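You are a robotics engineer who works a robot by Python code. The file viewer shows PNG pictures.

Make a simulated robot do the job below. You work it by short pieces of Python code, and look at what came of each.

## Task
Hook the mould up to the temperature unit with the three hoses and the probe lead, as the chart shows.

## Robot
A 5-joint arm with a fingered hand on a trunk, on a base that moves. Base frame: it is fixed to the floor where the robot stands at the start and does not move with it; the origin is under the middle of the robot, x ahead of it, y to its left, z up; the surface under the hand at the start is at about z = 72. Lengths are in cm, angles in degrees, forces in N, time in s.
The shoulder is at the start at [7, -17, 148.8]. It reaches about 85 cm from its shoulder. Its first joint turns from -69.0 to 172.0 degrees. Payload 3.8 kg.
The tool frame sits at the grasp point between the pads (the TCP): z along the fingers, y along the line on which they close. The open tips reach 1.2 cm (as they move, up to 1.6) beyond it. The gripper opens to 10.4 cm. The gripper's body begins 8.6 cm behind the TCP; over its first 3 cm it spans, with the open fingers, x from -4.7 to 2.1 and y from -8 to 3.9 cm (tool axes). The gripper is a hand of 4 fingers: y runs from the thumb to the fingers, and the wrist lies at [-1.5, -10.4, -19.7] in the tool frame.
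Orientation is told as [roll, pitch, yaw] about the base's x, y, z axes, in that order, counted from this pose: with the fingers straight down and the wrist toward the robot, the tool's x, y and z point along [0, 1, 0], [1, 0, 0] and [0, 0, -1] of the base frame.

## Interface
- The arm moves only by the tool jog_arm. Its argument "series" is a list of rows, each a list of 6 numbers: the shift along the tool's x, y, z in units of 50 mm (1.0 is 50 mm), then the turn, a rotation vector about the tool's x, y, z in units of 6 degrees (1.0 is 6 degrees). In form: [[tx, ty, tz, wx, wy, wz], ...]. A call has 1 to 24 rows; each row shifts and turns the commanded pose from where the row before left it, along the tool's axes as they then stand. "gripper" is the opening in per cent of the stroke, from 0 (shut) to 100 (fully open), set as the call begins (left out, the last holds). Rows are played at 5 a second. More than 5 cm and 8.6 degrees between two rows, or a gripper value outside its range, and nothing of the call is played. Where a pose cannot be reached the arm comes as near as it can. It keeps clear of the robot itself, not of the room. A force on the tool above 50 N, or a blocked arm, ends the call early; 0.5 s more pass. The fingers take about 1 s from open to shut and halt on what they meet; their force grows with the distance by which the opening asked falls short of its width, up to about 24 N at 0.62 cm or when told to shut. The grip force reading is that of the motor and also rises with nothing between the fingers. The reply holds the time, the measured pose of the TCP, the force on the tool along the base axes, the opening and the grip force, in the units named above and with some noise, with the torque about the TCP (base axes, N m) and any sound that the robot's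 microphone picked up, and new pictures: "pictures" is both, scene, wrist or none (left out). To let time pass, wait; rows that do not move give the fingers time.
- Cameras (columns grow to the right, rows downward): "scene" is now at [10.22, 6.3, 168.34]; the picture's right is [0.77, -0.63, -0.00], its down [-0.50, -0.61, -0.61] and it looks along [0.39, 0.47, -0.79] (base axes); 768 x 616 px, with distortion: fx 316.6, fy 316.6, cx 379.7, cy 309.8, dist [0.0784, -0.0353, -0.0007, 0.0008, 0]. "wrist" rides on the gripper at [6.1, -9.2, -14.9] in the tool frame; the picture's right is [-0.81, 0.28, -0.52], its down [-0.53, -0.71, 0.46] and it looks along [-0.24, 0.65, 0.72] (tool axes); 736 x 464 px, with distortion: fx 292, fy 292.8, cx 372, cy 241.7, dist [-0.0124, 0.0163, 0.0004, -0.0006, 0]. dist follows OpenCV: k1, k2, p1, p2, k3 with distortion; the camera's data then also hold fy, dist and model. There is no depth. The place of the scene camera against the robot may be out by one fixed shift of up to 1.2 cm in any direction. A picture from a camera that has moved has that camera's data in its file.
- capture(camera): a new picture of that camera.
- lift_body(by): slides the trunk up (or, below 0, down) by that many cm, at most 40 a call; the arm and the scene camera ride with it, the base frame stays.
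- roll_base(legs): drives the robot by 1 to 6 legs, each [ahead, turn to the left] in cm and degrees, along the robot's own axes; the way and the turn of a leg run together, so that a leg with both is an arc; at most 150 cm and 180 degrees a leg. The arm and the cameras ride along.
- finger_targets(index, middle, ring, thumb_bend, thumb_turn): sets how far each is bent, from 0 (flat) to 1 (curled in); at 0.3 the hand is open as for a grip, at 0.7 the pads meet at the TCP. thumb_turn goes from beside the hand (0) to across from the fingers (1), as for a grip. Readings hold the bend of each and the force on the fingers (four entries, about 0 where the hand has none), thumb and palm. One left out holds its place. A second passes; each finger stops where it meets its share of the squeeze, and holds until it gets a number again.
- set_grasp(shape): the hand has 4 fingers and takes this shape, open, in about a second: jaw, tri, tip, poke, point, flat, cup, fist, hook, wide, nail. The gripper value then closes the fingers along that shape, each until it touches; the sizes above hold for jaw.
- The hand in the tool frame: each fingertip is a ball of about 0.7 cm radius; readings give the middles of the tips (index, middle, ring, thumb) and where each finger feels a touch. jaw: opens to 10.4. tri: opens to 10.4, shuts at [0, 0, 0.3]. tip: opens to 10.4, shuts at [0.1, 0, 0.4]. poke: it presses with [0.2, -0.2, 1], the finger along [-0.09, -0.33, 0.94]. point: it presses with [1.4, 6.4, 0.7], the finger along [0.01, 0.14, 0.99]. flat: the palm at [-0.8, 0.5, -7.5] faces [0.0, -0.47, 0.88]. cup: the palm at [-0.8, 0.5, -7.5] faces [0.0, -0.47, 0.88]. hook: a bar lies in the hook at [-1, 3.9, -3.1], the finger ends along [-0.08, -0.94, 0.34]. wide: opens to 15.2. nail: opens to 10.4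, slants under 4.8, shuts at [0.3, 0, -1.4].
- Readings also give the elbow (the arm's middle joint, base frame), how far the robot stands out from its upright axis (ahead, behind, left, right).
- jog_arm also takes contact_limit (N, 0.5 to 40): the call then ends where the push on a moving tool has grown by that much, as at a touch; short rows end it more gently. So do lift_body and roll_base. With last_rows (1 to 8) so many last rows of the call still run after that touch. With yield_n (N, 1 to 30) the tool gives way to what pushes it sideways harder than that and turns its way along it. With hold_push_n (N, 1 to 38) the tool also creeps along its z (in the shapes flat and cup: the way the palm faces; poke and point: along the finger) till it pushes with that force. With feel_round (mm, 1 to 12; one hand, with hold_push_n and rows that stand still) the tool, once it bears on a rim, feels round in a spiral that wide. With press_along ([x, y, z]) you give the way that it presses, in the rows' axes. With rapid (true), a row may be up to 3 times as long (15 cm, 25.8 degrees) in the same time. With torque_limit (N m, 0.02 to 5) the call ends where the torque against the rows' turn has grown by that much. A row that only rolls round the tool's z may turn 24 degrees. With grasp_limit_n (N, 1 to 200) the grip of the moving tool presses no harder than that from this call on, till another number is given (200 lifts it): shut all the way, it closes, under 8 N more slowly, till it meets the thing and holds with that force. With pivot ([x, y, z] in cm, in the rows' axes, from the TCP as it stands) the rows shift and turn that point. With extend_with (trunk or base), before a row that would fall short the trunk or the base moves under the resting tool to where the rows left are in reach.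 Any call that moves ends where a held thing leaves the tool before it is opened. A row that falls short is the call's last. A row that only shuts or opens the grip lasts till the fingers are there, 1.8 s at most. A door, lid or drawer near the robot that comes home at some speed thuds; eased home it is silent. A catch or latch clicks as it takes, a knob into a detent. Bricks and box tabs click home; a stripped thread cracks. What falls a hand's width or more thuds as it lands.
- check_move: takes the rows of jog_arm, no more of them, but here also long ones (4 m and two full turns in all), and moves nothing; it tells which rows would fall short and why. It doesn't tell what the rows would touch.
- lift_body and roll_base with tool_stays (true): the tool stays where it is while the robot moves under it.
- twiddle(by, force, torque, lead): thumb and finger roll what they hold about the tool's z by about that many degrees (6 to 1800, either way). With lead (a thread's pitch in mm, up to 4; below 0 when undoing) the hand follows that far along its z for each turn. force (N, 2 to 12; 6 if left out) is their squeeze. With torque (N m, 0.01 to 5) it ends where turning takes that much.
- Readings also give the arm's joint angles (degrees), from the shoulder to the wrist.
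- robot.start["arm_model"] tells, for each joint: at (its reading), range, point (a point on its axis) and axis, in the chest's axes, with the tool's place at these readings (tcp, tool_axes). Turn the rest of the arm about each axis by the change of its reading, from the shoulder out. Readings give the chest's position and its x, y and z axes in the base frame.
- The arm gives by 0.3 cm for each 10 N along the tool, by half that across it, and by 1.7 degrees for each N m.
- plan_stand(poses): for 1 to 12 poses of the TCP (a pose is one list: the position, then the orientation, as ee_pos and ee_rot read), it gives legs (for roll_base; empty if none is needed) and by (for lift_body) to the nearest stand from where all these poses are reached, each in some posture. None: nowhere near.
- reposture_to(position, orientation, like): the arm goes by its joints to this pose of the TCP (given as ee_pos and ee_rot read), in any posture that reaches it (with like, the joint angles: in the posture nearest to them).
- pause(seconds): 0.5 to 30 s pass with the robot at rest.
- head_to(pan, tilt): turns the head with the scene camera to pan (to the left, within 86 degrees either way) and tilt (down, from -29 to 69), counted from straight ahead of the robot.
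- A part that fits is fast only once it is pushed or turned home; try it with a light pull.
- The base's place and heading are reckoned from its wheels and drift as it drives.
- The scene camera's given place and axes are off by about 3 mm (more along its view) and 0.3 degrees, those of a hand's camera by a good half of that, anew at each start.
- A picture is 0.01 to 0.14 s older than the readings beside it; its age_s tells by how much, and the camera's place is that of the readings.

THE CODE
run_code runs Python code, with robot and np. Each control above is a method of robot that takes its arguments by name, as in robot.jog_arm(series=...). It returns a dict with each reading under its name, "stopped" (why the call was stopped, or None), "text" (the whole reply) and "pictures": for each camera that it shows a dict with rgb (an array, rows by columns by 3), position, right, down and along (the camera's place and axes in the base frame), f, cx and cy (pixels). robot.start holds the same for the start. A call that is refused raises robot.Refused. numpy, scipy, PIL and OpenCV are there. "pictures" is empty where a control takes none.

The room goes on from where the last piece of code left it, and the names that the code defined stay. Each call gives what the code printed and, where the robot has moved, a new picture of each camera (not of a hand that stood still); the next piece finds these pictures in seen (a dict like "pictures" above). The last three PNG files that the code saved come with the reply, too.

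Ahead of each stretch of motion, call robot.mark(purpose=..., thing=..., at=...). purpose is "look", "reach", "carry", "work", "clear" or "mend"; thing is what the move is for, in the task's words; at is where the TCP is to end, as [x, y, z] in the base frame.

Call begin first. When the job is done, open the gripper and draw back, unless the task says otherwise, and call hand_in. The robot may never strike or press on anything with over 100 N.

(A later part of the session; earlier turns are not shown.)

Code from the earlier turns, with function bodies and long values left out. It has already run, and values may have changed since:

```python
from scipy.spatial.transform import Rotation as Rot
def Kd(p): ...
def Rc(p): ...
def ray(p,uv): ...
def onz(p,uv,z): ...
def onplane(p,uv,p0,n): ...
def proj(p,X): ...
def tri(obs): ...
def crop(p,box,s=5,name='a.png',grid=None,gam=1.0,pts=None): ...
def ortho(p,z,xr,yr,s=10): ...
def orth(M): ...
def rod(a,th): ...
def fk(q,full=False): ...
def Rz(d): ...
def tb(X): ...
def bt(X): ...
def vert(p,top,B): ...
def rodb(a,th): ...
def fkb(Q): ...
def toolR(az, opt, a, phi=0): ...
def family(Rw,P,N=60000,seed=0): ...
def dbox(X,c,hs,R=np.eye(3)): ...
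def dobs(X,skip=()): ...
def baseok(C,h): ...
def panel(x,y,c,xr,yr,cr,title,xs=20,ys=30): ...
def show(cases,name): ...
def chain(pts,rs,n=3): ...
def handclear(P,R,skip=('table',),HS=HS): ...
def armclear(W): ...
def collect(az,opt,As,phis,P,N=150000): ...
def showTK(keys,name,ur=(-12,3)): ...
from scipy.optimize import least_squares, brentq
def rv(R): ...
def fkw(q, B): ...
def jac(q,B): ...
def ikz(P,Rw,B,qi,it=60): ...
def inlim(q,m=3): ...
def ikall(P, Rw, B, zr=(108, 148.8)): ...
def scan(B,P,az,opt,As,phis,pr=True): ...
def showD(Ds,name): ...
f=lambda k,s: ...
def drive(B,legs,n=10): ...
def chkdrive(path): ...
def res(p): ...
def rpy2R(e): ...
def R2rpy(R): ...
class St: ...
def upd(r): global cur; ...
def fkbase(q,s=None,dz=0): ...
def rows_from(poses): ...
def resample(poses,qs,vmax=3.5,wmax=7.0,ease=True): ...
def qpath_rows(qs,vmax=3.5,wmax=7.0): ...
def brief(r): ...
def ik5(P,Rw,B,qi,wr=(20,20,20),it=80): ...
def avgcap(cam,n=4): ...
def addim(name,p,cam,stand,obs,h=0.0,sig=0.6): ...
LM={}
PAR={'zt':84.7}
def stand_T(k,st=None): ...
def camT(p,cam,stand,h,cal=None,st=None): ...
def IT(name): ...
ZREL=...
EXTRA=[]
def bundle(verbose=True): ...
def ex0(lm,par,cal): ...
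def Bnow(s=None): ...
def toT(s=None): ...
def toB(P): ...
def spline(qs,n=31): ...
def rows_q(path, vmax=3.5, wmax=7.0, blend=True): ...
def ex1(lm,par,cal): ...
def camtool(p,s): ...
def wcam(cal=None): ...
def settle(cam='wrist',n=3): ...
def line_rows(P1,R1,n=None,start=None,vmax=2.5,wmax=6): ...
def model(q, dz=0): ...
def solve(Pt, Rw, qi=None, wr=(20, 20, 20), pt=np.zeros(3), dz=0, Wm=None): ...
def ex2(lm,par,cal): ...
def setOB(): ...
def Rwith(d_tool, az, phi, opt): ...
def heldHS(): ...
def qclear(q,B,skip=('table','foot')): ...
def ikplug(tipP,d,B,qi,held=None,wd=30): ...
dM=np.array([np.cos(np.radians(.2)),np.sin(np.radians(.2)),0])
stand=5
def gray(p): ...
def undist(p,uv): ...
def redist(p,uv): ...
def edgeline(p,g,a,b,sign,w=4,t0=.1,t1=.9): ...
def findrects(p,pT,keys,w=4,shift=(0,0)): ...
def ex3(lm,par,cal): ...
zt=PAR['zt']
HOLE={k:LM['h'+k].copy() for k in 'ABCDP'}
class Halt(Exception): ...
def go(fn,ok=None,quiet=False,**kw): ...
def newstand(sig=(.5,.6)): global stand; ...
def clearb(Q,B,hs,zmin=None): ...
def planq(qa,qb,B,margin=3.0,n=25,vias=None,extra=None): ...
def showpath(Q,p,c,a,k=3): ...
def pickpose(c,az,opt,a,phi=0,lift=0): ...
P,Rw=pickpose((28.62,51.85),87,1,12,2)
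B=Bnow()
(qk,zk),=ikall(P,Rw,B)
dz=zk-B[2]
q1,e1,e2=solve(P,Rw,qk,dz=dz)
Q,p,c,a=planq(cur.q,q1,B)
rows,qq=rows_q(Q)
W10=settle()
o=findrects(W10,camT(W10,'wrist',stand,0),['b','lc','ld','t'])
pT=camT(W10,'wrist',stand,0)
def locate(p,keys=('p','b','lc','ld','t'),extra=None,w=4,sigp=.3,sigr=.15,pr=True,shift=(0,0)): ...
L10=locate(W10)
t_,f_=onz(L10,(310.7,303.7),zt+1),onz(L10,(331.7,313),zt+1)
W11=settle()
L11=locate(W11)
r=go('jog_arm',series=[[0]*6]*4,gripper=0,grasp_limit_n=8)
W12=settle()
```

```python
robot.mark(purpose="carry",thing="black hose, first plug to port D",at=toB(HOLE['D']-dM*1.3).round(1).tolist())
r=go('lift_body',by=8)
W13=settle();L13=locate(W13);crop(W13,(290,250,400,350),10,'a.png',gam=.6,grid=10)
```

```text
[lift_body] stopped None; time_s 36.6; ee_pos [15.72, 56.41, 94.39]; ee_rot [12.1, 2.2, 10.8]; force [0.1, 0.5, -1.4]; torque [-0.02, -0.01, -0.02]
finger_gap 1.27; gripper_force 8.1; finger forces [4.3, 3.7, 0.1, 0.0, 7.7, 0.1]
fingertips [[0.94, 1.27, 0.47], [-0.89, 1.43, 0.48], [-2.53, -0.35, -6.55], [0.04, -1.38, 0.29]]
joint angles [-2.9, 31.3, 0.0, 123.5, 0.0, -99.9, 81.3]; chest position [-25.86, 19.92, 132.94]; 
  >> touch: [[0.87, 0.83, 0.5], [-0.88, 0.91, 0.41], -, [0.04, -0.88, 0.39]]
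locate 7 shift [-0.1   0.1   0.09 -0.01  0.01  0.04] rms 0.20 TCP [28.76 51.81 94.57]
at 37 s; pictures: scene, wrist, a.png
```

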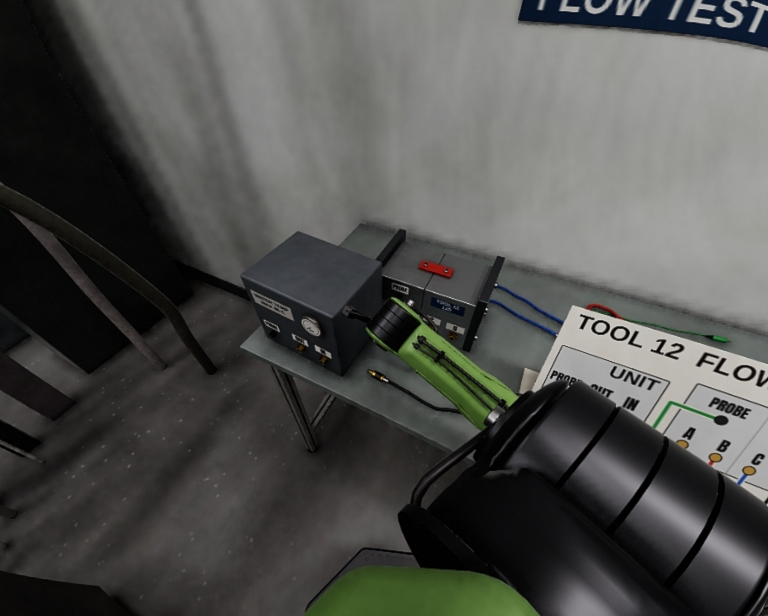

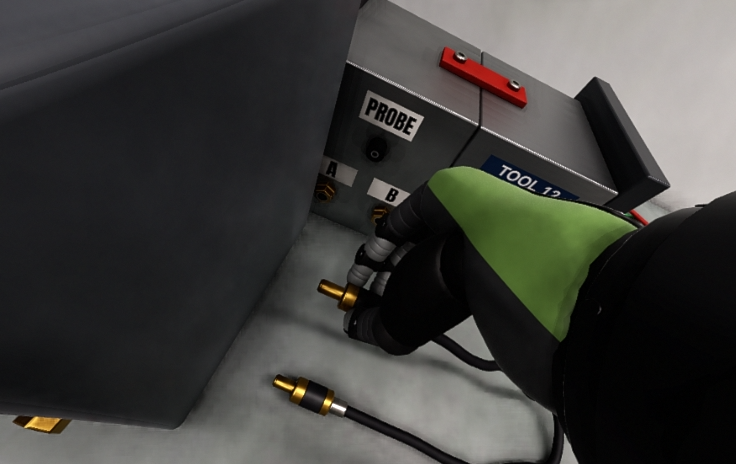

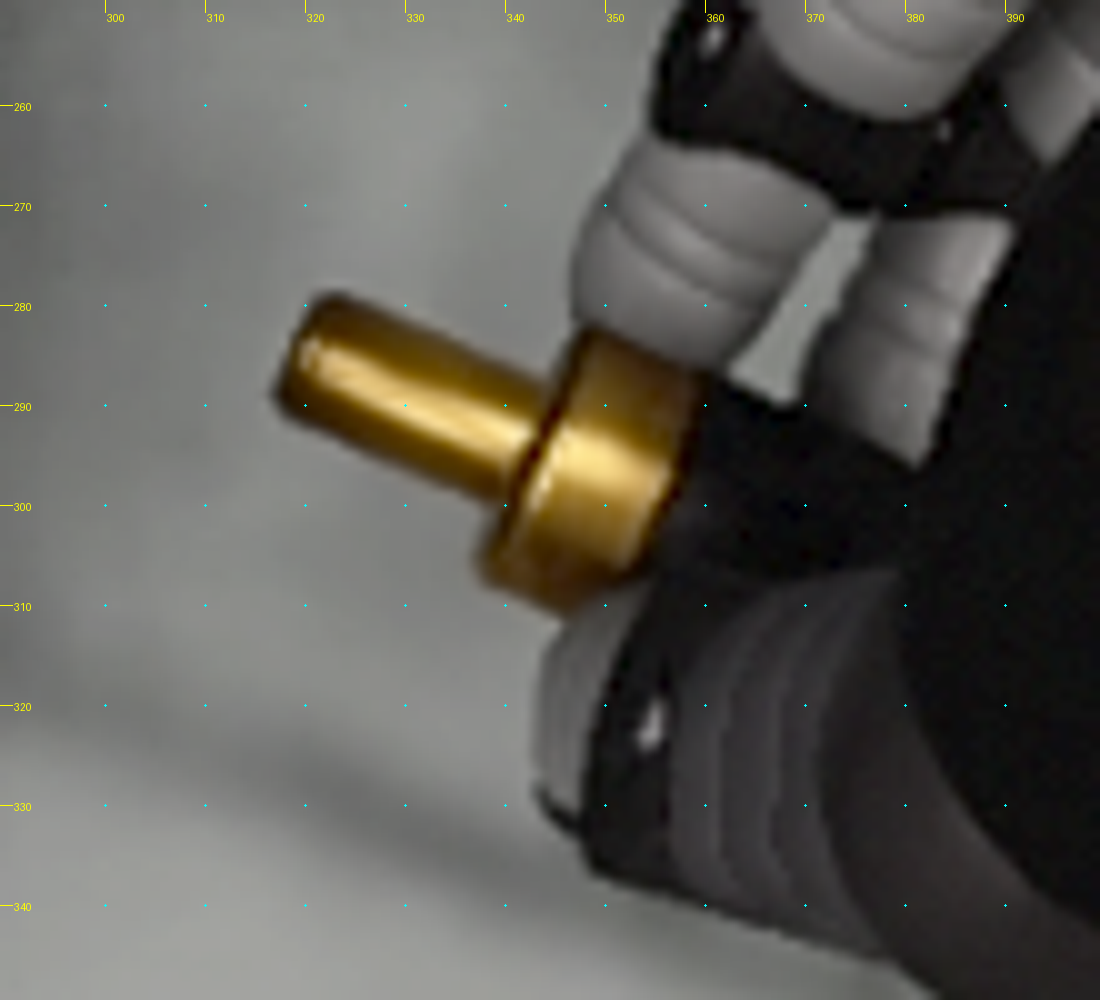

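```python
for k in ('k1f','k1r','k2f','k2r','k1t','k2t','k1e','k2e','u1t','u2t'): ZREL[k]=(0.9,.08)
base5=stand
for nm,W,L,ex in (('W10',W10,L10,dict(k1t=(281.5,361.5))),('W11',W11,L11,dict(k1t=(285.5,349.5))),('W13',W13,L13,{})):
    newstand((.1,.1));addim(nm,W,'wrist',stand,{**L['obs'],**ex},sig=.5)
EXTRA.append(lambda lm,par,cal:[(par['zt']-85.05)/.07])
stand_=stand
bundle();zt=PAR['zt'];setOB();HOLE={k:LM['h'+k].copy() for k in 'ABCDP'};print(HOLE,LM['k1t'],LM['seam0'])
L12=locate(W12)
def plug_in_hand(L,tip_uv,d_az,zc):
    t=onz(L,tip_uv,zc);d=np.array([np.cos(np.radians(d_az)),np.sin(np.radians(d_az)),0]);return (t-L['P'])@L['R'],d@L['R']
t_,f_=onz(L12,(319.3,284.3),zt+.9),onz(L12,(343.2,294.7),zt+.9);print(t_,f_,np.degrees(np.arctan2(*(t_-f_)[[1,0]])),np.linalg.norm(t_-f_),'tool x az',np.degrees(np.arctan2(L12['R'][1,0],L12['R'][0,0])))
print(plug_in_hand(L12,(319.3,284.3),86.8,zt+.9))
L13=locate(W13)
```

```text
CAL {'sr': array([-0.  ,  0.18, -0.01]), 'sp': array([0.04, 0.08, 0.36]), 'ss': array([ 0.13, -0.19, -0.29]), 'wr': array([-0.03, -0.05,  0.1 ]), 'wp': array([ 0.3 , -0.08,  0.12])} 
ST {0: array([ 0., -0.,  0.]), 1: array([-0.19,  0.43, -0.18]), 2: array([-0.11,  0.64, -0.21]), 3: array([-0.15,  0.75, -0.1 ]), 4: array([-0.12,  0.77, -0.15]), 5: array([-0.11,  0.87, -0.17]), 6: array([-0.01,  0.84, -0.19]), 7: array([-0.17,  0.76, -0.11]), 8: array([-0.11,  0.8 , -0.08])} 
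PAR {'zt': 85.11105536287333, 'uf': 40.959548494438515, 'kf': 0.0006741090434627564}
S0 rms 0.26 seamF [-0.64  0.49]
S1 rms 0.27 uTFR [ 0.91 -0.29]
S2 rms 0.44 u2t [-0.24 -1.1 ]
W0 rms 0.43 g2t [-0.69  0.64]
S3 rms 0.26 uTFR [-0.08  0.74]
W4 rms 0.30 mTBR [ 0.83 -0.46]
W5 rms 0.49 pTL [0.35 1.45]
W6 rms 0.21 k1f [-0.31  0.88]
W9 rms 0.11 tabBR [ 0.18 -0.25]
W10 rms 0.78 tTR [ 1.85 -0.38]
W11 rms 0.31 pBR [-0.07  0.97]
W13 rms 0.12 tTL [ 0.08 -0.28]
{'A': array([39.8 , 57.75, 89.51]), 'B': array([39.79, 51.69, 89.5 ]), 'C': array([39.78, 45.7 , 89.5 ]), 'D': array([39.78, 39.69, 89.5 ]), 'P': array([39.86, 54.7 , 96.48])} [24.61 55.08 85.98] [41.03 48.78 85.15]
locate 17 shift [-0.02 -0.08 -0.05 -0.02 -0.06 -0.01] rms 0.27 TCP [28.74 51.84 86.52]
[28.85 54.76 86.01] [28.78 53.13 86.01] 87.74910744141364 1.6359393001825646 tool x az 86.62338161442408
(array([ 2.75, -0.02,  1.11]), array([0.98, 0.  , 0.21]))
locate 8 shift [-0.02  0.01 -0.01 -0.05 -0.05  0.01] rms 0.11 TCP [28.76 51.82 94.48]
at 37 s; pictures: none, as the robot has not moved
```

```python
HELD=dict(d=np.array([.978,0.005,.21])/np.linalg.norm([.978,.005,.21]),tip=np.array([2.75,-.02,1.11]),opt=1)
dM=np.array([1.,0,0]);B=Bnow();print(B,cur.q)
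for z in (140,143,146,148):
    B2=np.array([B[0],B[1],z,B[3]]);qi=np.array([2,29,80,-102,159.])
    for s in (-1.5,1.6):
        q,e,ph=ikplug(HOLE['D']+dM*s,dM,B2,qi);p,R=fkw(q,B2)[:2];print(z,s,q,round(e,3),round(ph,1),round(handclear(p,R,()),1),qclear(q,B2))
```

```text
[-20.52  26.28 132.94  66.56] [ -2.9  31.3 123.5 -99.9  81.3]
140 -1.5 [   6.28   28.96   82.   -114.    150.25] 1.639 2.2 2.2 (2.1, 4.2)
140 1.6 [  10.78   30.88   75.59 -114.    146.73] 0.401 -0.2 0.6 (-0.7, 3.5)
143 -1.5 [   6.79   27.84   78.42 -112.25  150.35] 0.0 1.4 3.6 (2.6, 4.4)
143 1.6 [  10.71   29.56   71.16 -108.81  147.74] 0.0 1.0 0.8 (-0.5, 4.0)
146 -1.5 [   6.78   26.57   73.21 -105.59  151.36] 0.0 3.3 3.5 (2.6, 5.1)
146 1.6 [  11.01   28.25   65.56 -102.07  148.72] 0.0 2.8 0.8 (-0.5, 4.7)
148 -1.5 [   7.02   25.76   69.36 -100.91  151.92] 0.0 4.6 3.5 (2.6, 5.6)
148 1.6 [ 11.48  27.41  61.37 -97.27 149.27] 0.0 4.1 0.8 (-0.5, 5.2)
at 37 s; pictures: none, as the robot has not moved
```

```python
go('lift_body',by=13,quiet=True);w=settle();B=Bnow()
def solveplug(tipP,d,qi):
    B=Bnow();p0,R0=fkw(cur.q,B)[:2];Pm,Rm=toT();dP=Pm-p0;dR=Rm@R0.T
    return ikplug(tipP-dP,dR.T@d,B,qi)
qD,e,ph=solveplug(HOLE['D']-dM*1.5,dM,[6,26,73,-105,151]);print(qD,e,ph)
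Q,p,c,a=planq(cur.q,qD,B);showpath(Q,p,c,a)
rows,qq=rows_q(Q,2.5,6);print(len(rows))
assert c.min()>2 and a.min()>3
go('jog_arm',series=rows)
W14=settle();L14=locate(W14);print('tip',L14['P']+L14['R']@HELD['tip']-HOLE['D'],L14['R']@HELD['d'])
crop(W14,(240,220,400,350),8,'a.png',gam=.6,grid=10,pts=np.vstack([proj(L14,HOLE['D']),proj(wcam(),HELD['tip'])]))
```

```text
[   6.47   26.53   74.08 -106.34  151.48] 2.1385137988967574e-14 3.1223015469582767
    [  -3.   31.  124. -100.   81.] [ 28.6  52.  107.4] hand 4.0 arm 15.1
    [  -2.   31.  118. -102.   90.] [ 29.7  50.7 104.9] hand 5.2 arm 15.2
    [  -2.   30.  113. -104.   98.] [ 30.7  49.3 102.5] hand 6.6 arm 14.0
    [  -1.   30.  107. -105.  107.] [ 31.6  47.9 100.1] hand 5.2 arm 12.0
    [   0.   29.  101. -106.  116.] [32.5 46.3 97.9] hand 4.4 arm 10.0
    [   1.   28.   95. -107.  125.] [33.2 44.8 95.7] hand 4.2 arm 8.2
    [   3.   28.   88. -108.  134.] [33.9 43.1 93.6] hand 4.3 arm 6.6
    [   5.   27.   81. -107.  143.] [34.6 41.5 91.7] hand 3.5 arm 5.5
    [   6.   27.   74. -106.  151.] [35.2 39.7 90. ] hand 2.8 arm 5.0
16
[jog_arm] stopped None; time_s 42.4; ee_pos [24.99, 46.18, 90.26]; ee_rot [12.2, 3.1, -76.0]; force [-0.4, -0.2, 0.2]; torque [-0.02, -0.02, 0.02]
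finger_gap 1.14; gripper_force 8.1; finger forces [4.2, 3.5, 0.0, 0.0, 7.4, 0.0]
fingertips [[0.81, 1.33, 0.4], [-0.77, 1.38, 0.35], [-2.53, -0.35, -6.55], [0.04, -1.38, 0.29]]
joint angles [6.5, 26.6, 0.0, 74.2, 0.0, -106.5, 151.4]; chest position [-25.83, 20.0, 145.83]; 
  >> touch: [[0.81, 0.72, 0.53], [-0.97, 0.99, 0.48], -, [-0.01, -0.81, 0.57]]
  >> joints allow a turn about the tool's z of: [0.0, 0.0]
locate 11 shift [ 0.12 -0.06 -0.03  0.03 -0.11 -0.07] rms 1.26 TCP [35.46 39.62 90.22]
tip [-1.4 -0.   0.2] [ 1.  0. -0.]
at 42 s; pictures: scene, wrist, a.png
```

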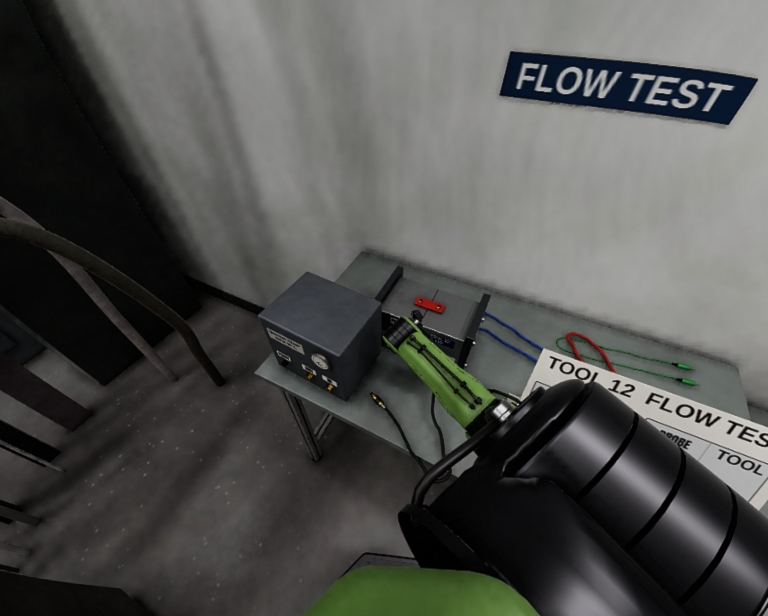

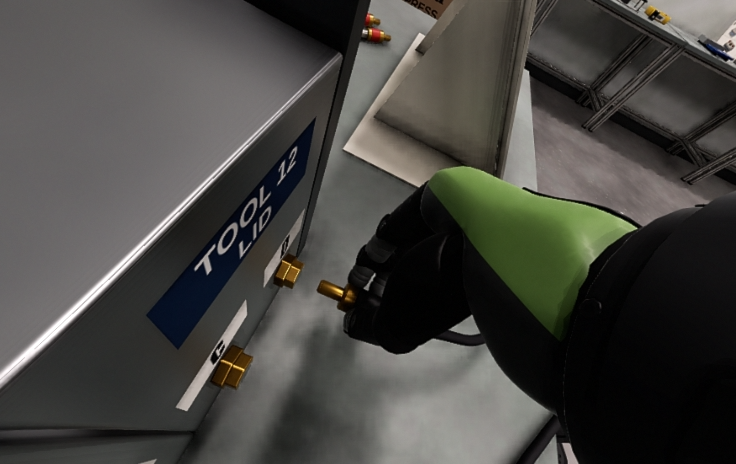

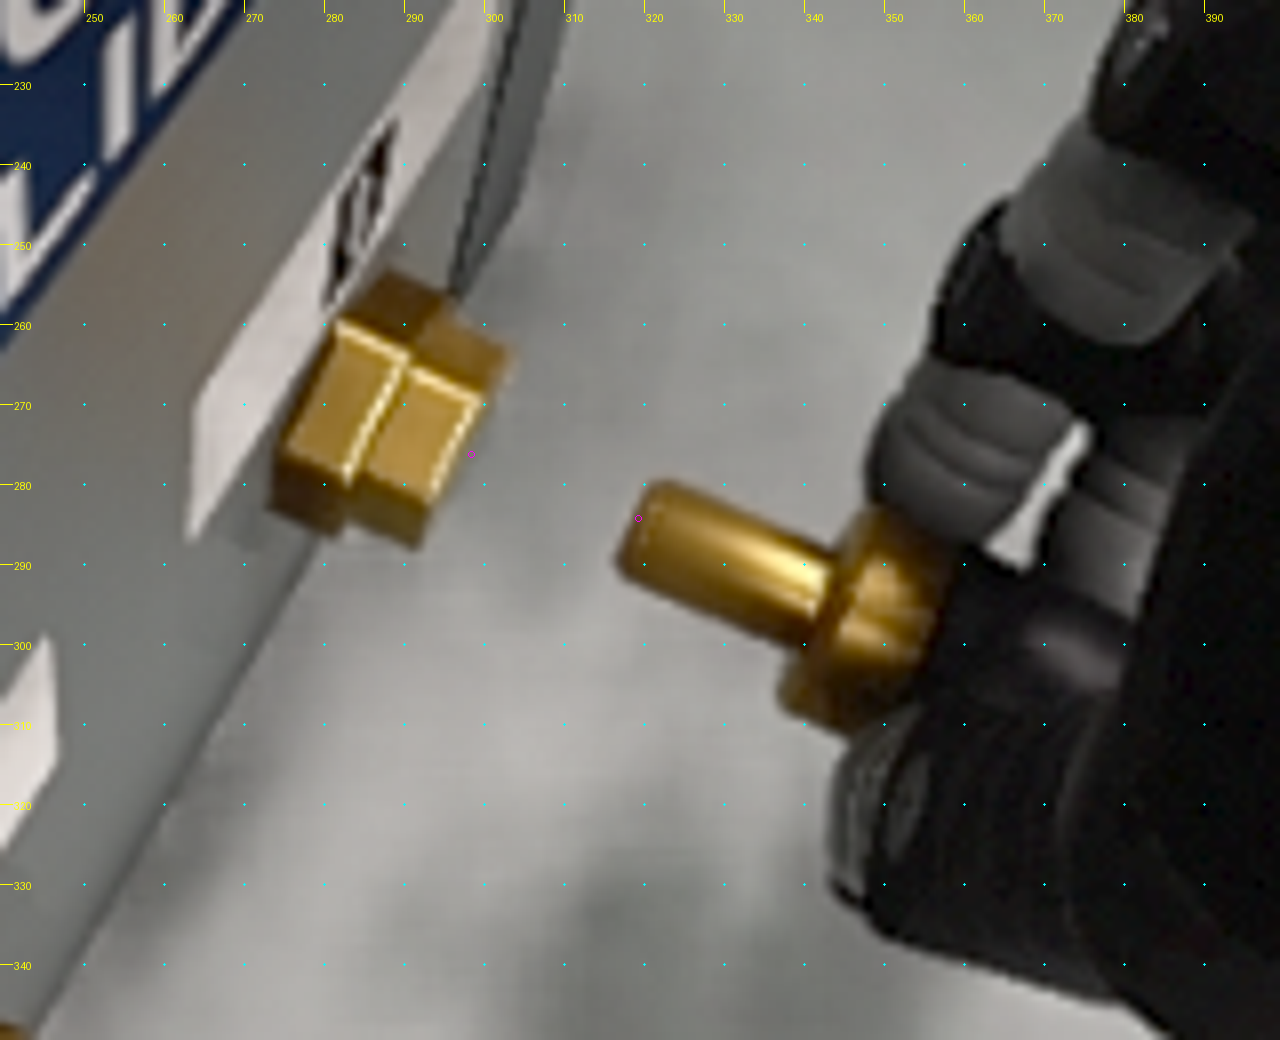

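```python
print({k:(np.array(v)-proj(L14,LM[k])).round(1).tolist() for k,v in L14['obs'].items()})
L14=locate(W14,keys=('lc','t'));print({k:(np.array(v)-proj(L14,LM[k])).round(1).tolist() for k,v in L14['obs'].items()})
def tipnow():
    P,R=toT();return P+R@HELD['tip'],R@HELD['d']
print(tipnow()[0]-HOLE['D'],tipnow()[1],proj(L14,HOLE['D']))
def plugrows(pts,d):
    # rows that take the plug's tip through pts with its axis along d (roll free)
    qs=[cur.q]
    for x in pts:
        q,e,ph=solveplug(x,d,qs[-1]);assert e<.02,(e,q);qs.append(q)
    return rows_from([fkbase(q) for q in qs]),qs
rows,qs=plugrows([HOLE['D']+dM*s for s in (-.8,-.3,.1,.5,.9,1.3,1.6)],dM);print(np.array(rows),qs[-1])
```

```text
{'lcTL': [0.2, 0.2], 'lcTR': [0.2, -0.3], 'lcBR': [-0.1, 0.1], 'lcBL': [0.3, 0.1], 'ldTL': [-0.1, -0.2], 'ldTR': [1.2, -2.6], 'ldBR': [-0.4, 0.1], 'ldBL': [-0.1, 0.4], 'tTL': [0.0, 0.1], 'tTR': [0.0, 0.2], 'tBL': [-3.5, -3.8]}
locate 7 shift [ 0.11 -0.06 -0.02  0.03 -0.14 -0.05] rms 1.38 TCP [35.47 39.62 90.22]
{'lcTL': [0.1, 0.2], 'lcTR': [0.1, -0.4], 'lcBR': [-0.1, 0.1], 'lcBL': [0.3, 0.1], 'tTL': [0.1, 0.1], 'tTR': [0.0, 0.1], 'tBL': [-3.5, -3.8]}
[-1.39 -0.    0.2 ] [ 1.  0. -0.] [298.45 276.34]
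[[ 0.11 -0.    0.07  0.01  0.02  0.03]
 [ 0.1   0.    0.02 -0.02 -0.   -0.  ]
 [ 0.08  0.    0.02 -0.01 -0.   -0.  ]
 [ 0.08  0.    0.02 -0.01 -0.   -0.  ]
 [ 0.08  0.    0.02 -0.01 -0.   -0.  ]
 [ 0.08  0.    0.02 -0.01 -0.   -0.  ]
 [ 0.06  0.    0.01 -0.   -0.   -0.  ]] [  10.54   28.12   66.53 -102.67  149.16]
at 42 s; pictures: none, as the robot has not moved
```

```python
robot.mark(purpose="work",thing="black hose, first plug into port D",at=toB(HOLE['D']-dM*1.3).round(1).tolist())
r=go('jog_arm',series=rows,contact_limit=5,ok='force')
W15=settle();L15=locate(W15,keys=('lc','t'));print(tipnow()[0]-HOLE['D'],tb(cur.F))
crop(W15,(260,220,420,350),8,'a.png',gam=.6,grid=10,pts=np.vstack([proj(L15,HOLE['D']),proj(wcam(),HELD['tip'])]))
```

```text
[jog_arm] stopped stopped in row 7: the force on the tool changed by as much as was asked; the commanded pose now lies on the row's line, as far along as the tool got; time_s 44.3; ee_pos [26.85, 46.6, 89.87]; ee_rot [12.3, 2.7, -75.9]; force [-0.2, -0.2, 0.5]; torque [0.0, 0.02, 0.04]
finger_gap 1.16; gripper_force 8.5; finger forces [4.1, 3.5, 0.0, 0.1, 7.9, 0.0]
fingertips [[0.87, 1.19, 0.44], [-0.89, 1.26, 0.32], [-2.53, -0.35, -6.55], [0.03, -1.5, 0.34]]
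joint angles [9.0, 27.6, 0.0, 69.2, 0.0, -103.9, 149.9]; chest position [-26.03, 19.86, 145.81]; 
  >> touch: [[0.88, 0.72, 0.47], [-0.9, 0.82, 0.38], -, [0.02, -0.92, 0.53]]
  >> joints allow a turn about the tool's z of: [0.0, 0.0]
  >> stopped in row 7: the force on the tool changed by as much as was asked; the commanded pose now lies on the row's line, as far along as the tool got
locate 3 shift [ 0.09  0.22  0.15 -0.08  0.02 -0.  ] rms 1.20 TCP [37.37 39.69 90.15]
[0.52 0.06 0.14] [-0.24 -0.15  0.5 ]
at 44 s; pictures: scene, wrist, a.png
```

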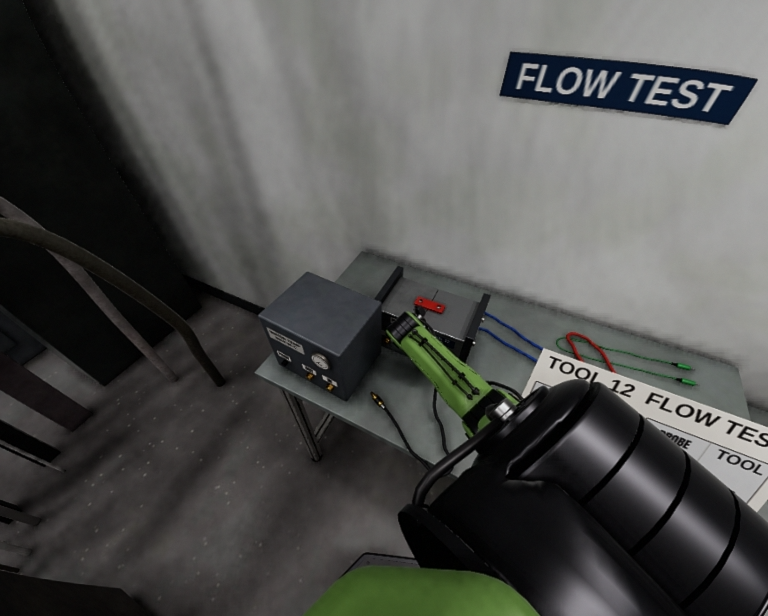

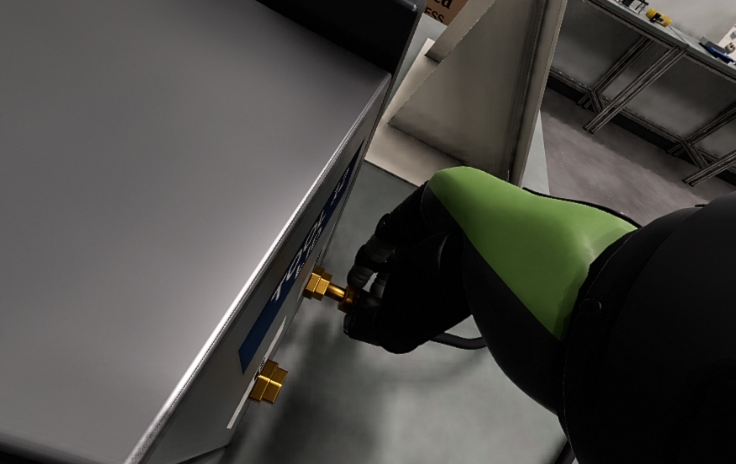

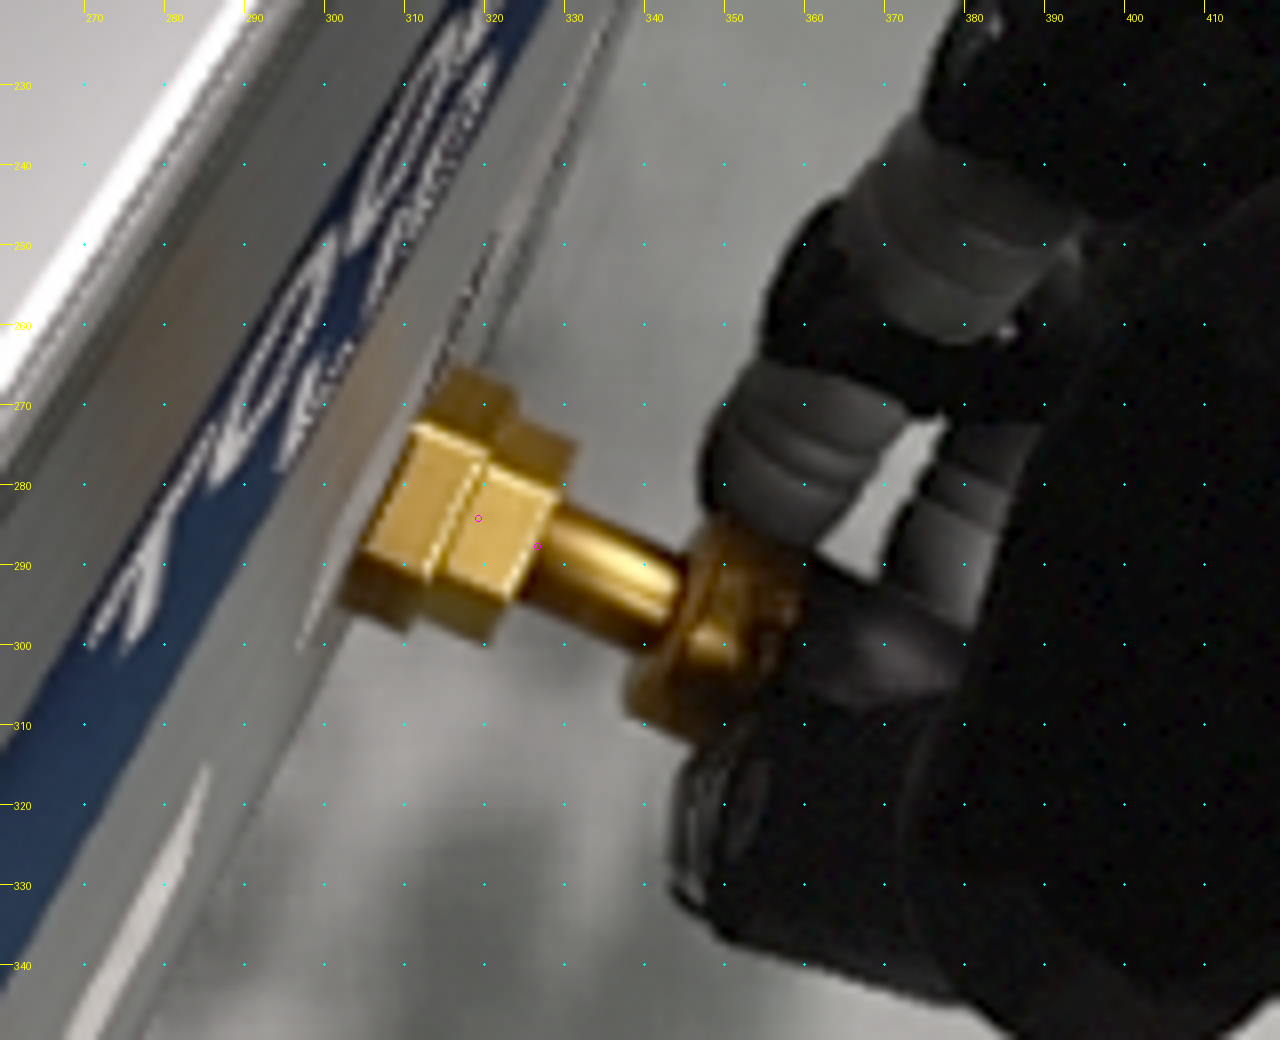

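```python
w=settle();t0=tipnow()[0];print(t0-HOLE['D'])
rows,qs=plugrows([t0+dM*s for s in np.arange(.25,1.76,.25)],tipnow()[1])
r=go('jog_arm',series=[[0]*6]*2+rows,gripper=0,grasp_limit_n=24,contact_limit=22,ok='force')
W16=settle();print(tipnow()[0]-t0,tb(cur.F))
crop(W16,(260,220,420,350),8,'a.png',gam=.6,grid=10)
```

```text
[ 0.43 -0.14 -0.02]
[jog_arm] stopped None; time_s 46.6; ee_pos [28.08, 46.89, 90.16]; ee_rot [12.0, 2.6, -76.0]; force [-11.8, -3.4, 6.8]; torque [-0.01, 0.11, -0.06]
finger_gap 0.85; gripper_force 24.0; finger forces [10.7, 12.7, 0.1, 0.1, 23.4, 0.0]
fingertips [[0.83, 0.88, 0.3], [-0.89, 1.26, 0.32], [-2.53, -0.35, -6.55], [-0.78, -1.3, 0.18]]
joint angles [11.3, 28.3, 0.0, 65.3, 0.0, -102.4, 148.5]; chest position [-26.22, 19.84, 145.91]; 
  >> touch: [[0.64, 0.6, 0.42], [-1.02, 0.88, 0.37], -, [-0.72, -0.88, 0.44]]
  >> joints allow a turn about the tool's z of: [0.0, 0.0]
[1.1  0.01 0.26] [-12.27  -0.51   6.8 ]
at 47 s; pictures: scene, wrist, a.png
```

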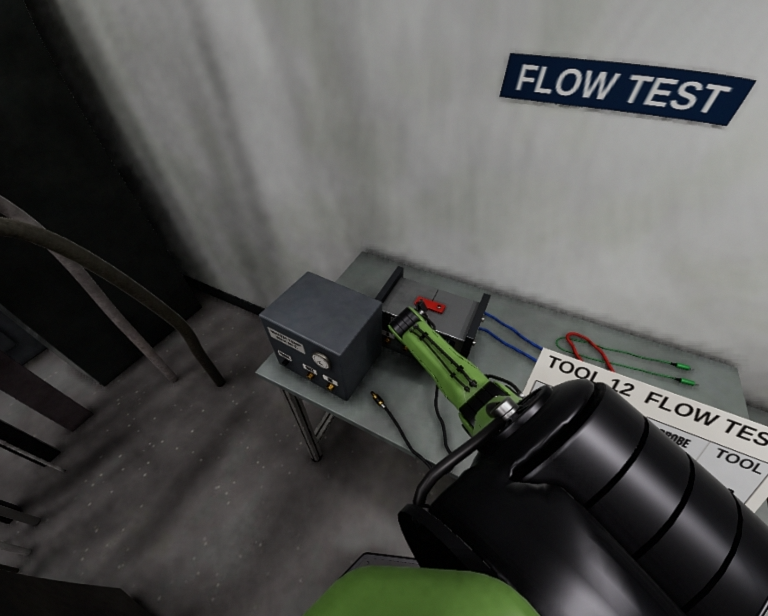

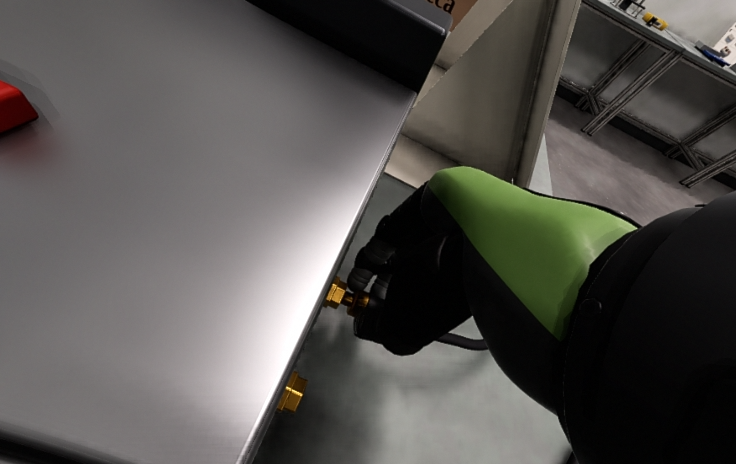

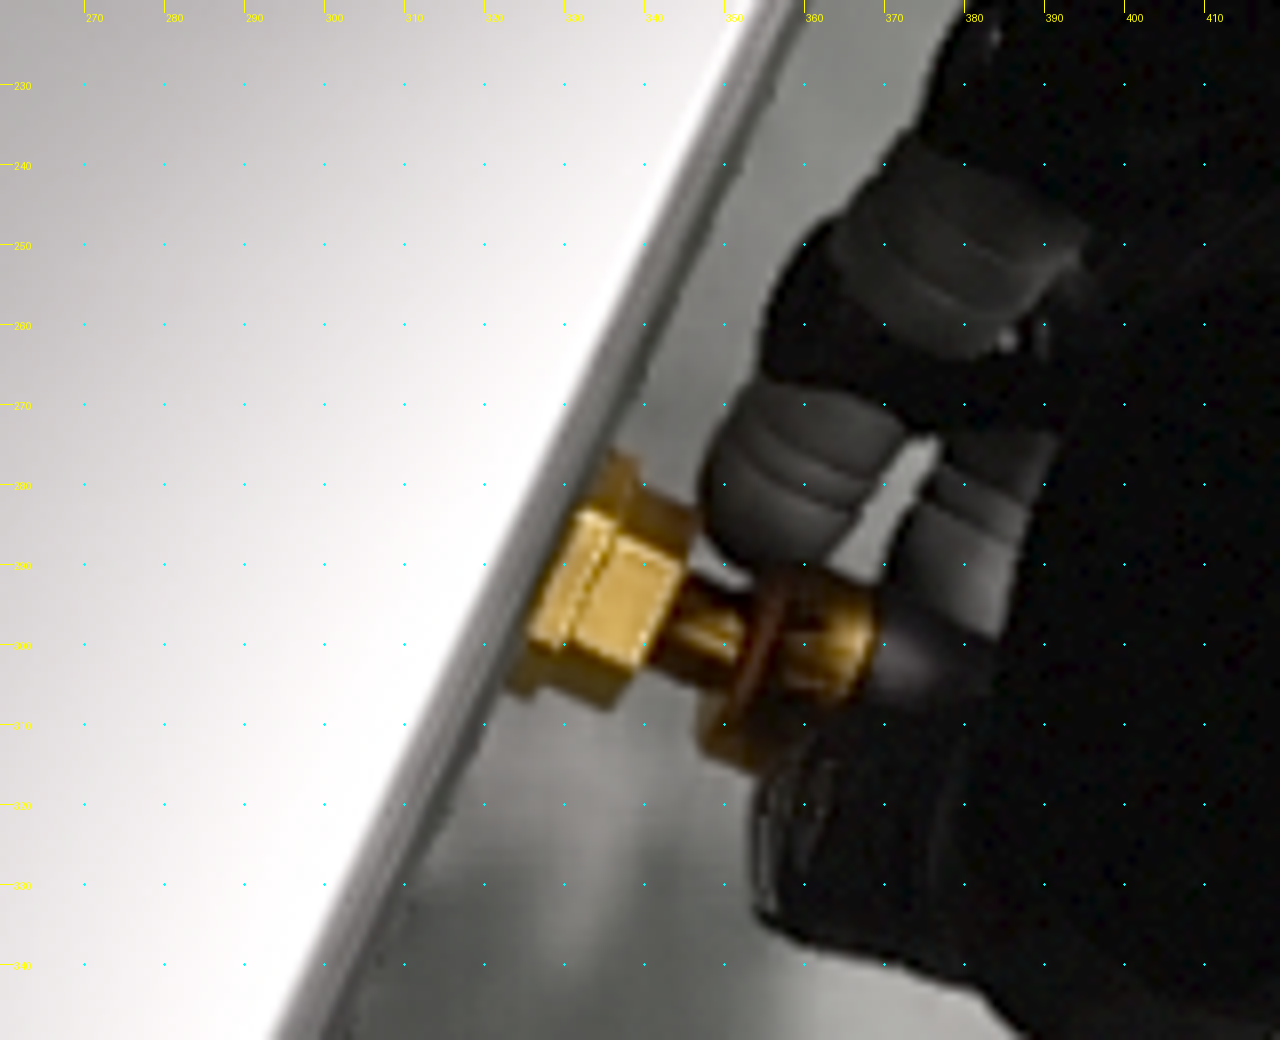

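```python
robot.mark(purpose="mend",thing="black hose plug in port D: grip it farther back",at=toB(toT()[0]-dM*1.6).round(1).tolist())
def shiftrows(v,n=2,d=None):
    t0,d0=tipnow();d=d0 if d is None else d
    return plugrows([t0+np.array(v)*k/n for k in range(1,n+1)],d)[0]
r=go('jog_arm',series=shiftrows([-.7,0,.05],3)+[[0]*6]*3,grasp_limit_n=8)
W17=settle();print(tipnow()[0]-t0,tb(cur.F))
crop(W17,(260,220,420,350),8,'a.png',gam=.6,grid=10)
```

```text
[jog_arm] stopped None; time_s 48.1; ee_pos [27.94, 46.92, 90.25]; ee_rot [12.3, 2.6, -76.2]; force [-2.8, 1.0, 3.1]; torque [-0.02, -0.01, 0.07]
finger_gap 0.99; gripper_force 8.2; finger forces [4.4, 4.6, 0.1, 0.1, 8.7, 0.1]
fingertips [[0.88, 1.09, 0.4], [-0.91, 1.37, 0.36], [-2.53, -0.35, -6.55], [-0.12, -1.43, 0.3]]
joint angles [10.6, 28.2, 0.0, 66.8, 0.0, -103.1, 149.1]; chest position [-25.98, 20.01, 145.87]; 
  >> mean force: [-2.76, 0.29, 4.26]
  >> touch: [[0.62, 0.73, 0.5], [-0.89, 0.87, 0.46], -, [-0.21, -0.82, 0.45]]
  >> joints allow a turn about the tool's z of: [0.0, 0.0]
[0.95 0.21 0.27] [-2.48  1.63  3.1 ]
at 48 s; pictures: scene, wrist, a.png
```

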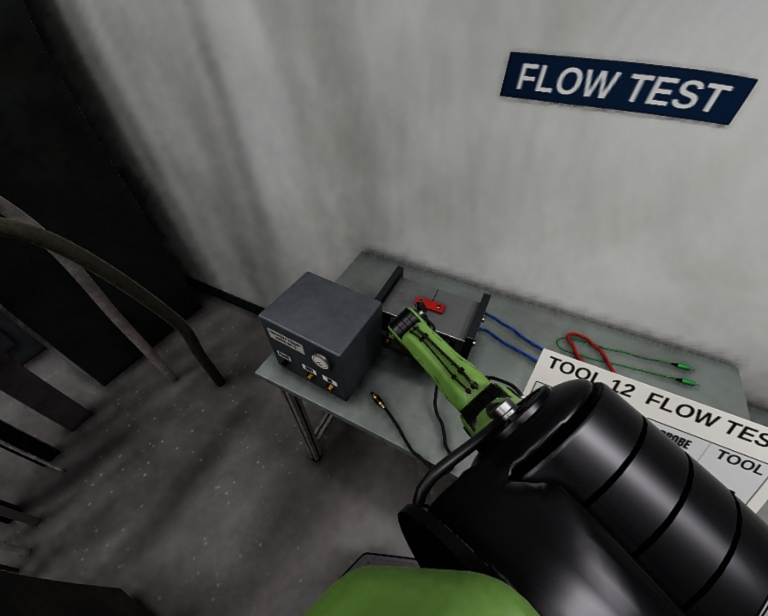

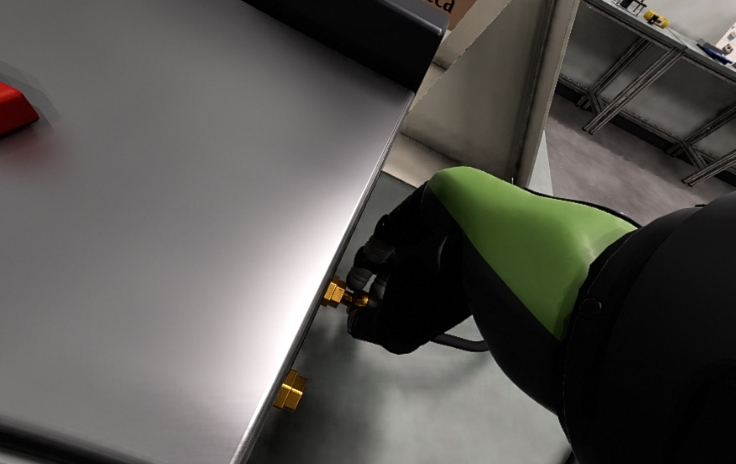

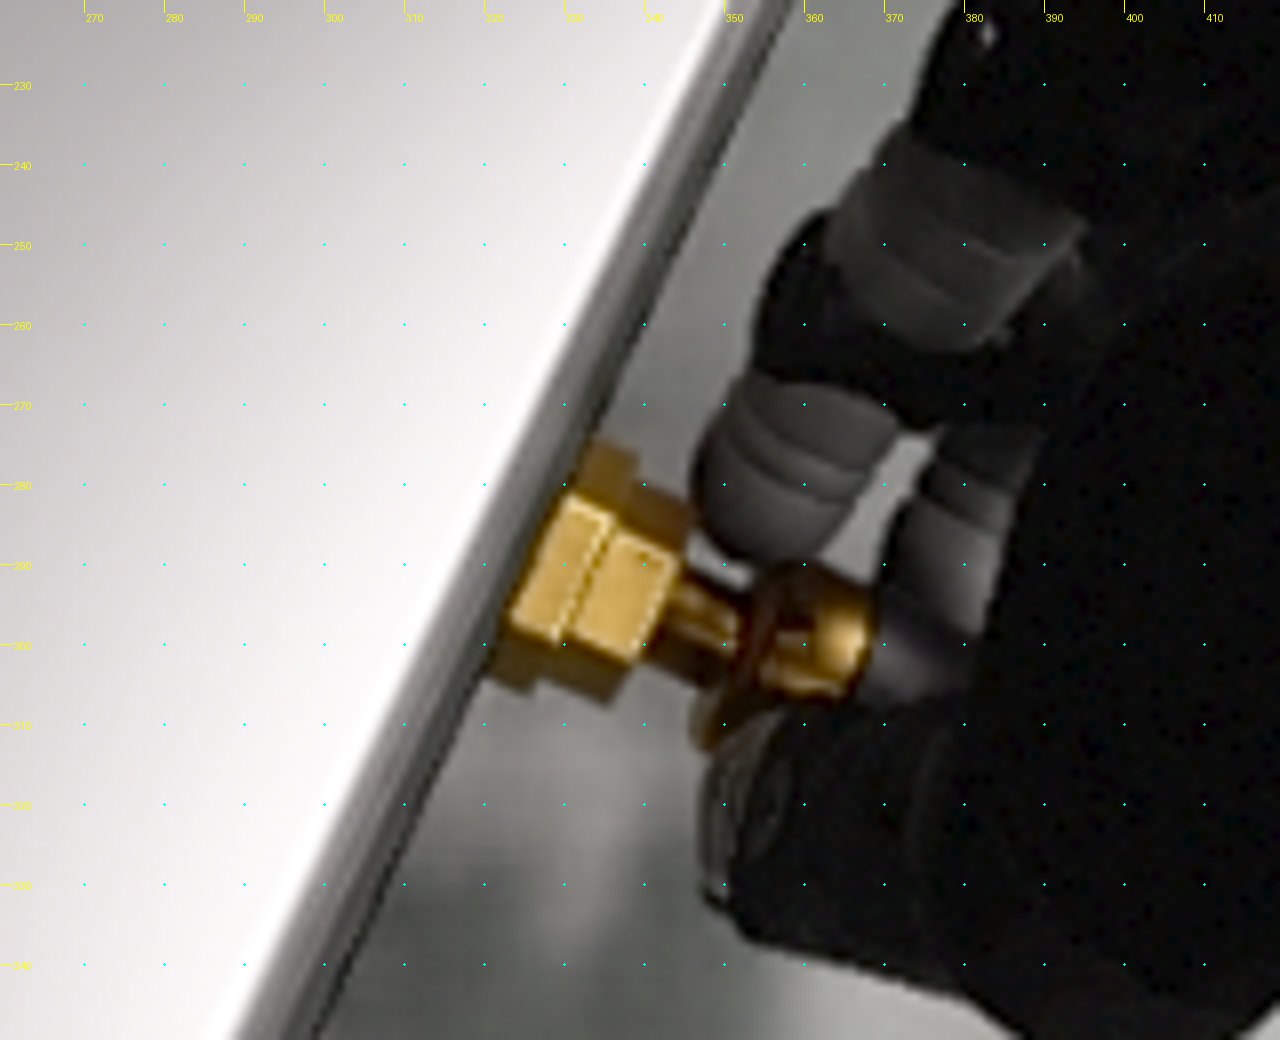

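```python
go('jog_arm',series=[[0]*6]*1+shiftrows([-1.75,-.1,-.4],3),gripper=26)
W18=settle();print(tipnow()[0]-t0,tb(cur.F));L18=locate(W18,keys=('lc','t'))
crop(W18,(260,220,420,350),8,'a.png',gam=.6,grid=10,pts=proj(L18,[HOLE['D']+dM*s for s in(0,-.65,-3.45)]))
```

```text
[jog_arm] stopped None; time_s 51.4; ee_pos [26.42, 46.33, 89.71]; ee_rot [12.1, 2.9, -76.2]; force [0.4, 0.0, 0.2]; torque [0.01, -0.04, -0.02]
finger_gap 2.65; gripper_force 0.1; finger forces [0.0, 0.0, 0.0, 0.0, 0.0, 0.1]
fingertips [[0.74, 2.07, 0.36], [-0.92, 2.11, 0.45], [-2.47, -0.75, -5.63], [-0.04, -2.23, 0.3]]
joint angles [8.2, 27.1, 0.0, 70.1, 0.0, -104.1, 150.6]; chest position [-25.88, 20.03, 145.81]; 
  >> joints allow a turn about the tool's z of: [0.0, 0.0]
[-0.65 -0.03 -0.35] [ 0.39 -0.09  0.2 ]
locate 1 shift [ 0.13  0.01  0.01  0.   -0.01  0.  ] rms 0.00 TCP [36.77 39.47 89.65]
at 51 s; pictures: scene, wrist, a.png
```

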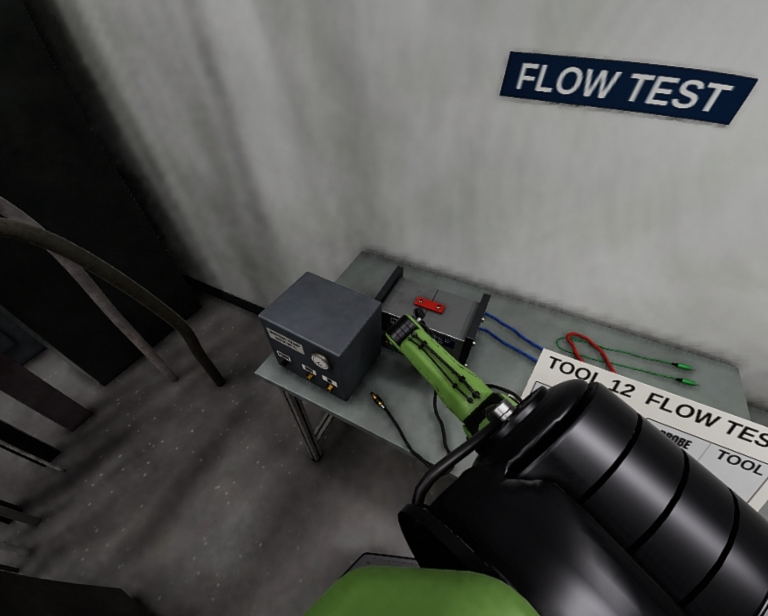

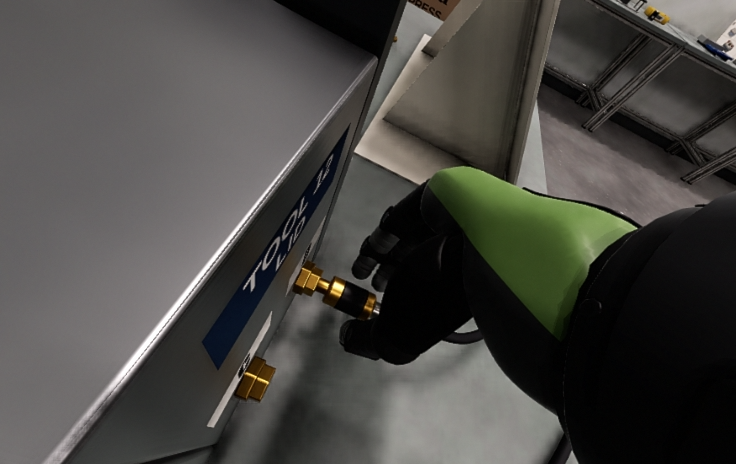

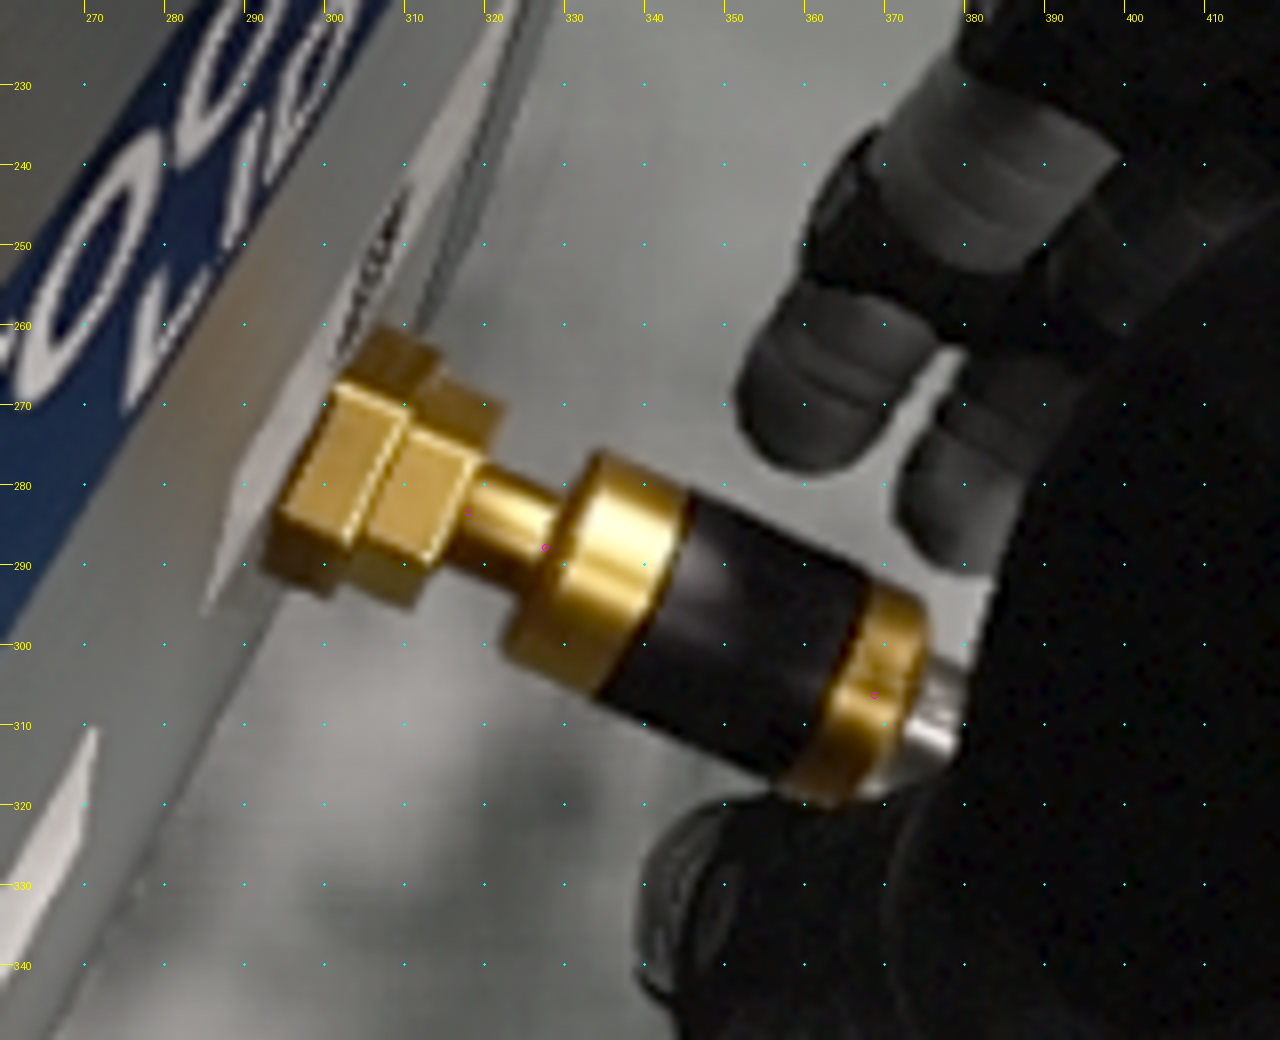

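```python
# tie the pose to the socket's mouth as seen
LM['mouthD']=HOLE['D'].copy()
L18=locate(W18,keys=(),extra={'mouthD':(317.3,283.0)})
P,R=toT()
for nm,uv in (('front',(328.3,288.3)),('rear',(369,306.5))):
    X=onplane(L18,uv,HOLE['D'],L18['along']-dM*(L18['along']@dM));print(nm,X-HOLE['D'],(X-P)@R)
print([(P+R@t-HOLE['D']) for t in np.array([[.87,1.33,.4],[-.9,1.0,.4],[0,-1.38,.3]])])
```

```text
locate 1 shift [ 0.08  0.01 -0.    0.   -0.01  0.  ] rms 0.00 TCP [36.72 39.48 89.63]
front [-0.75  0.01 -0.01] [ 2.23 -0.21  0.63]
rear [-3.51  0.01 -0.01] [-0.48 -0.21  0.05]
[array([-2.12, -1.53, -0.14]), array([-3.85, -1.18, -0.5 ]), array([-3.  ,  1.18, -0.09])]
at 51 s; pictures: none, as the robot has not moved
```

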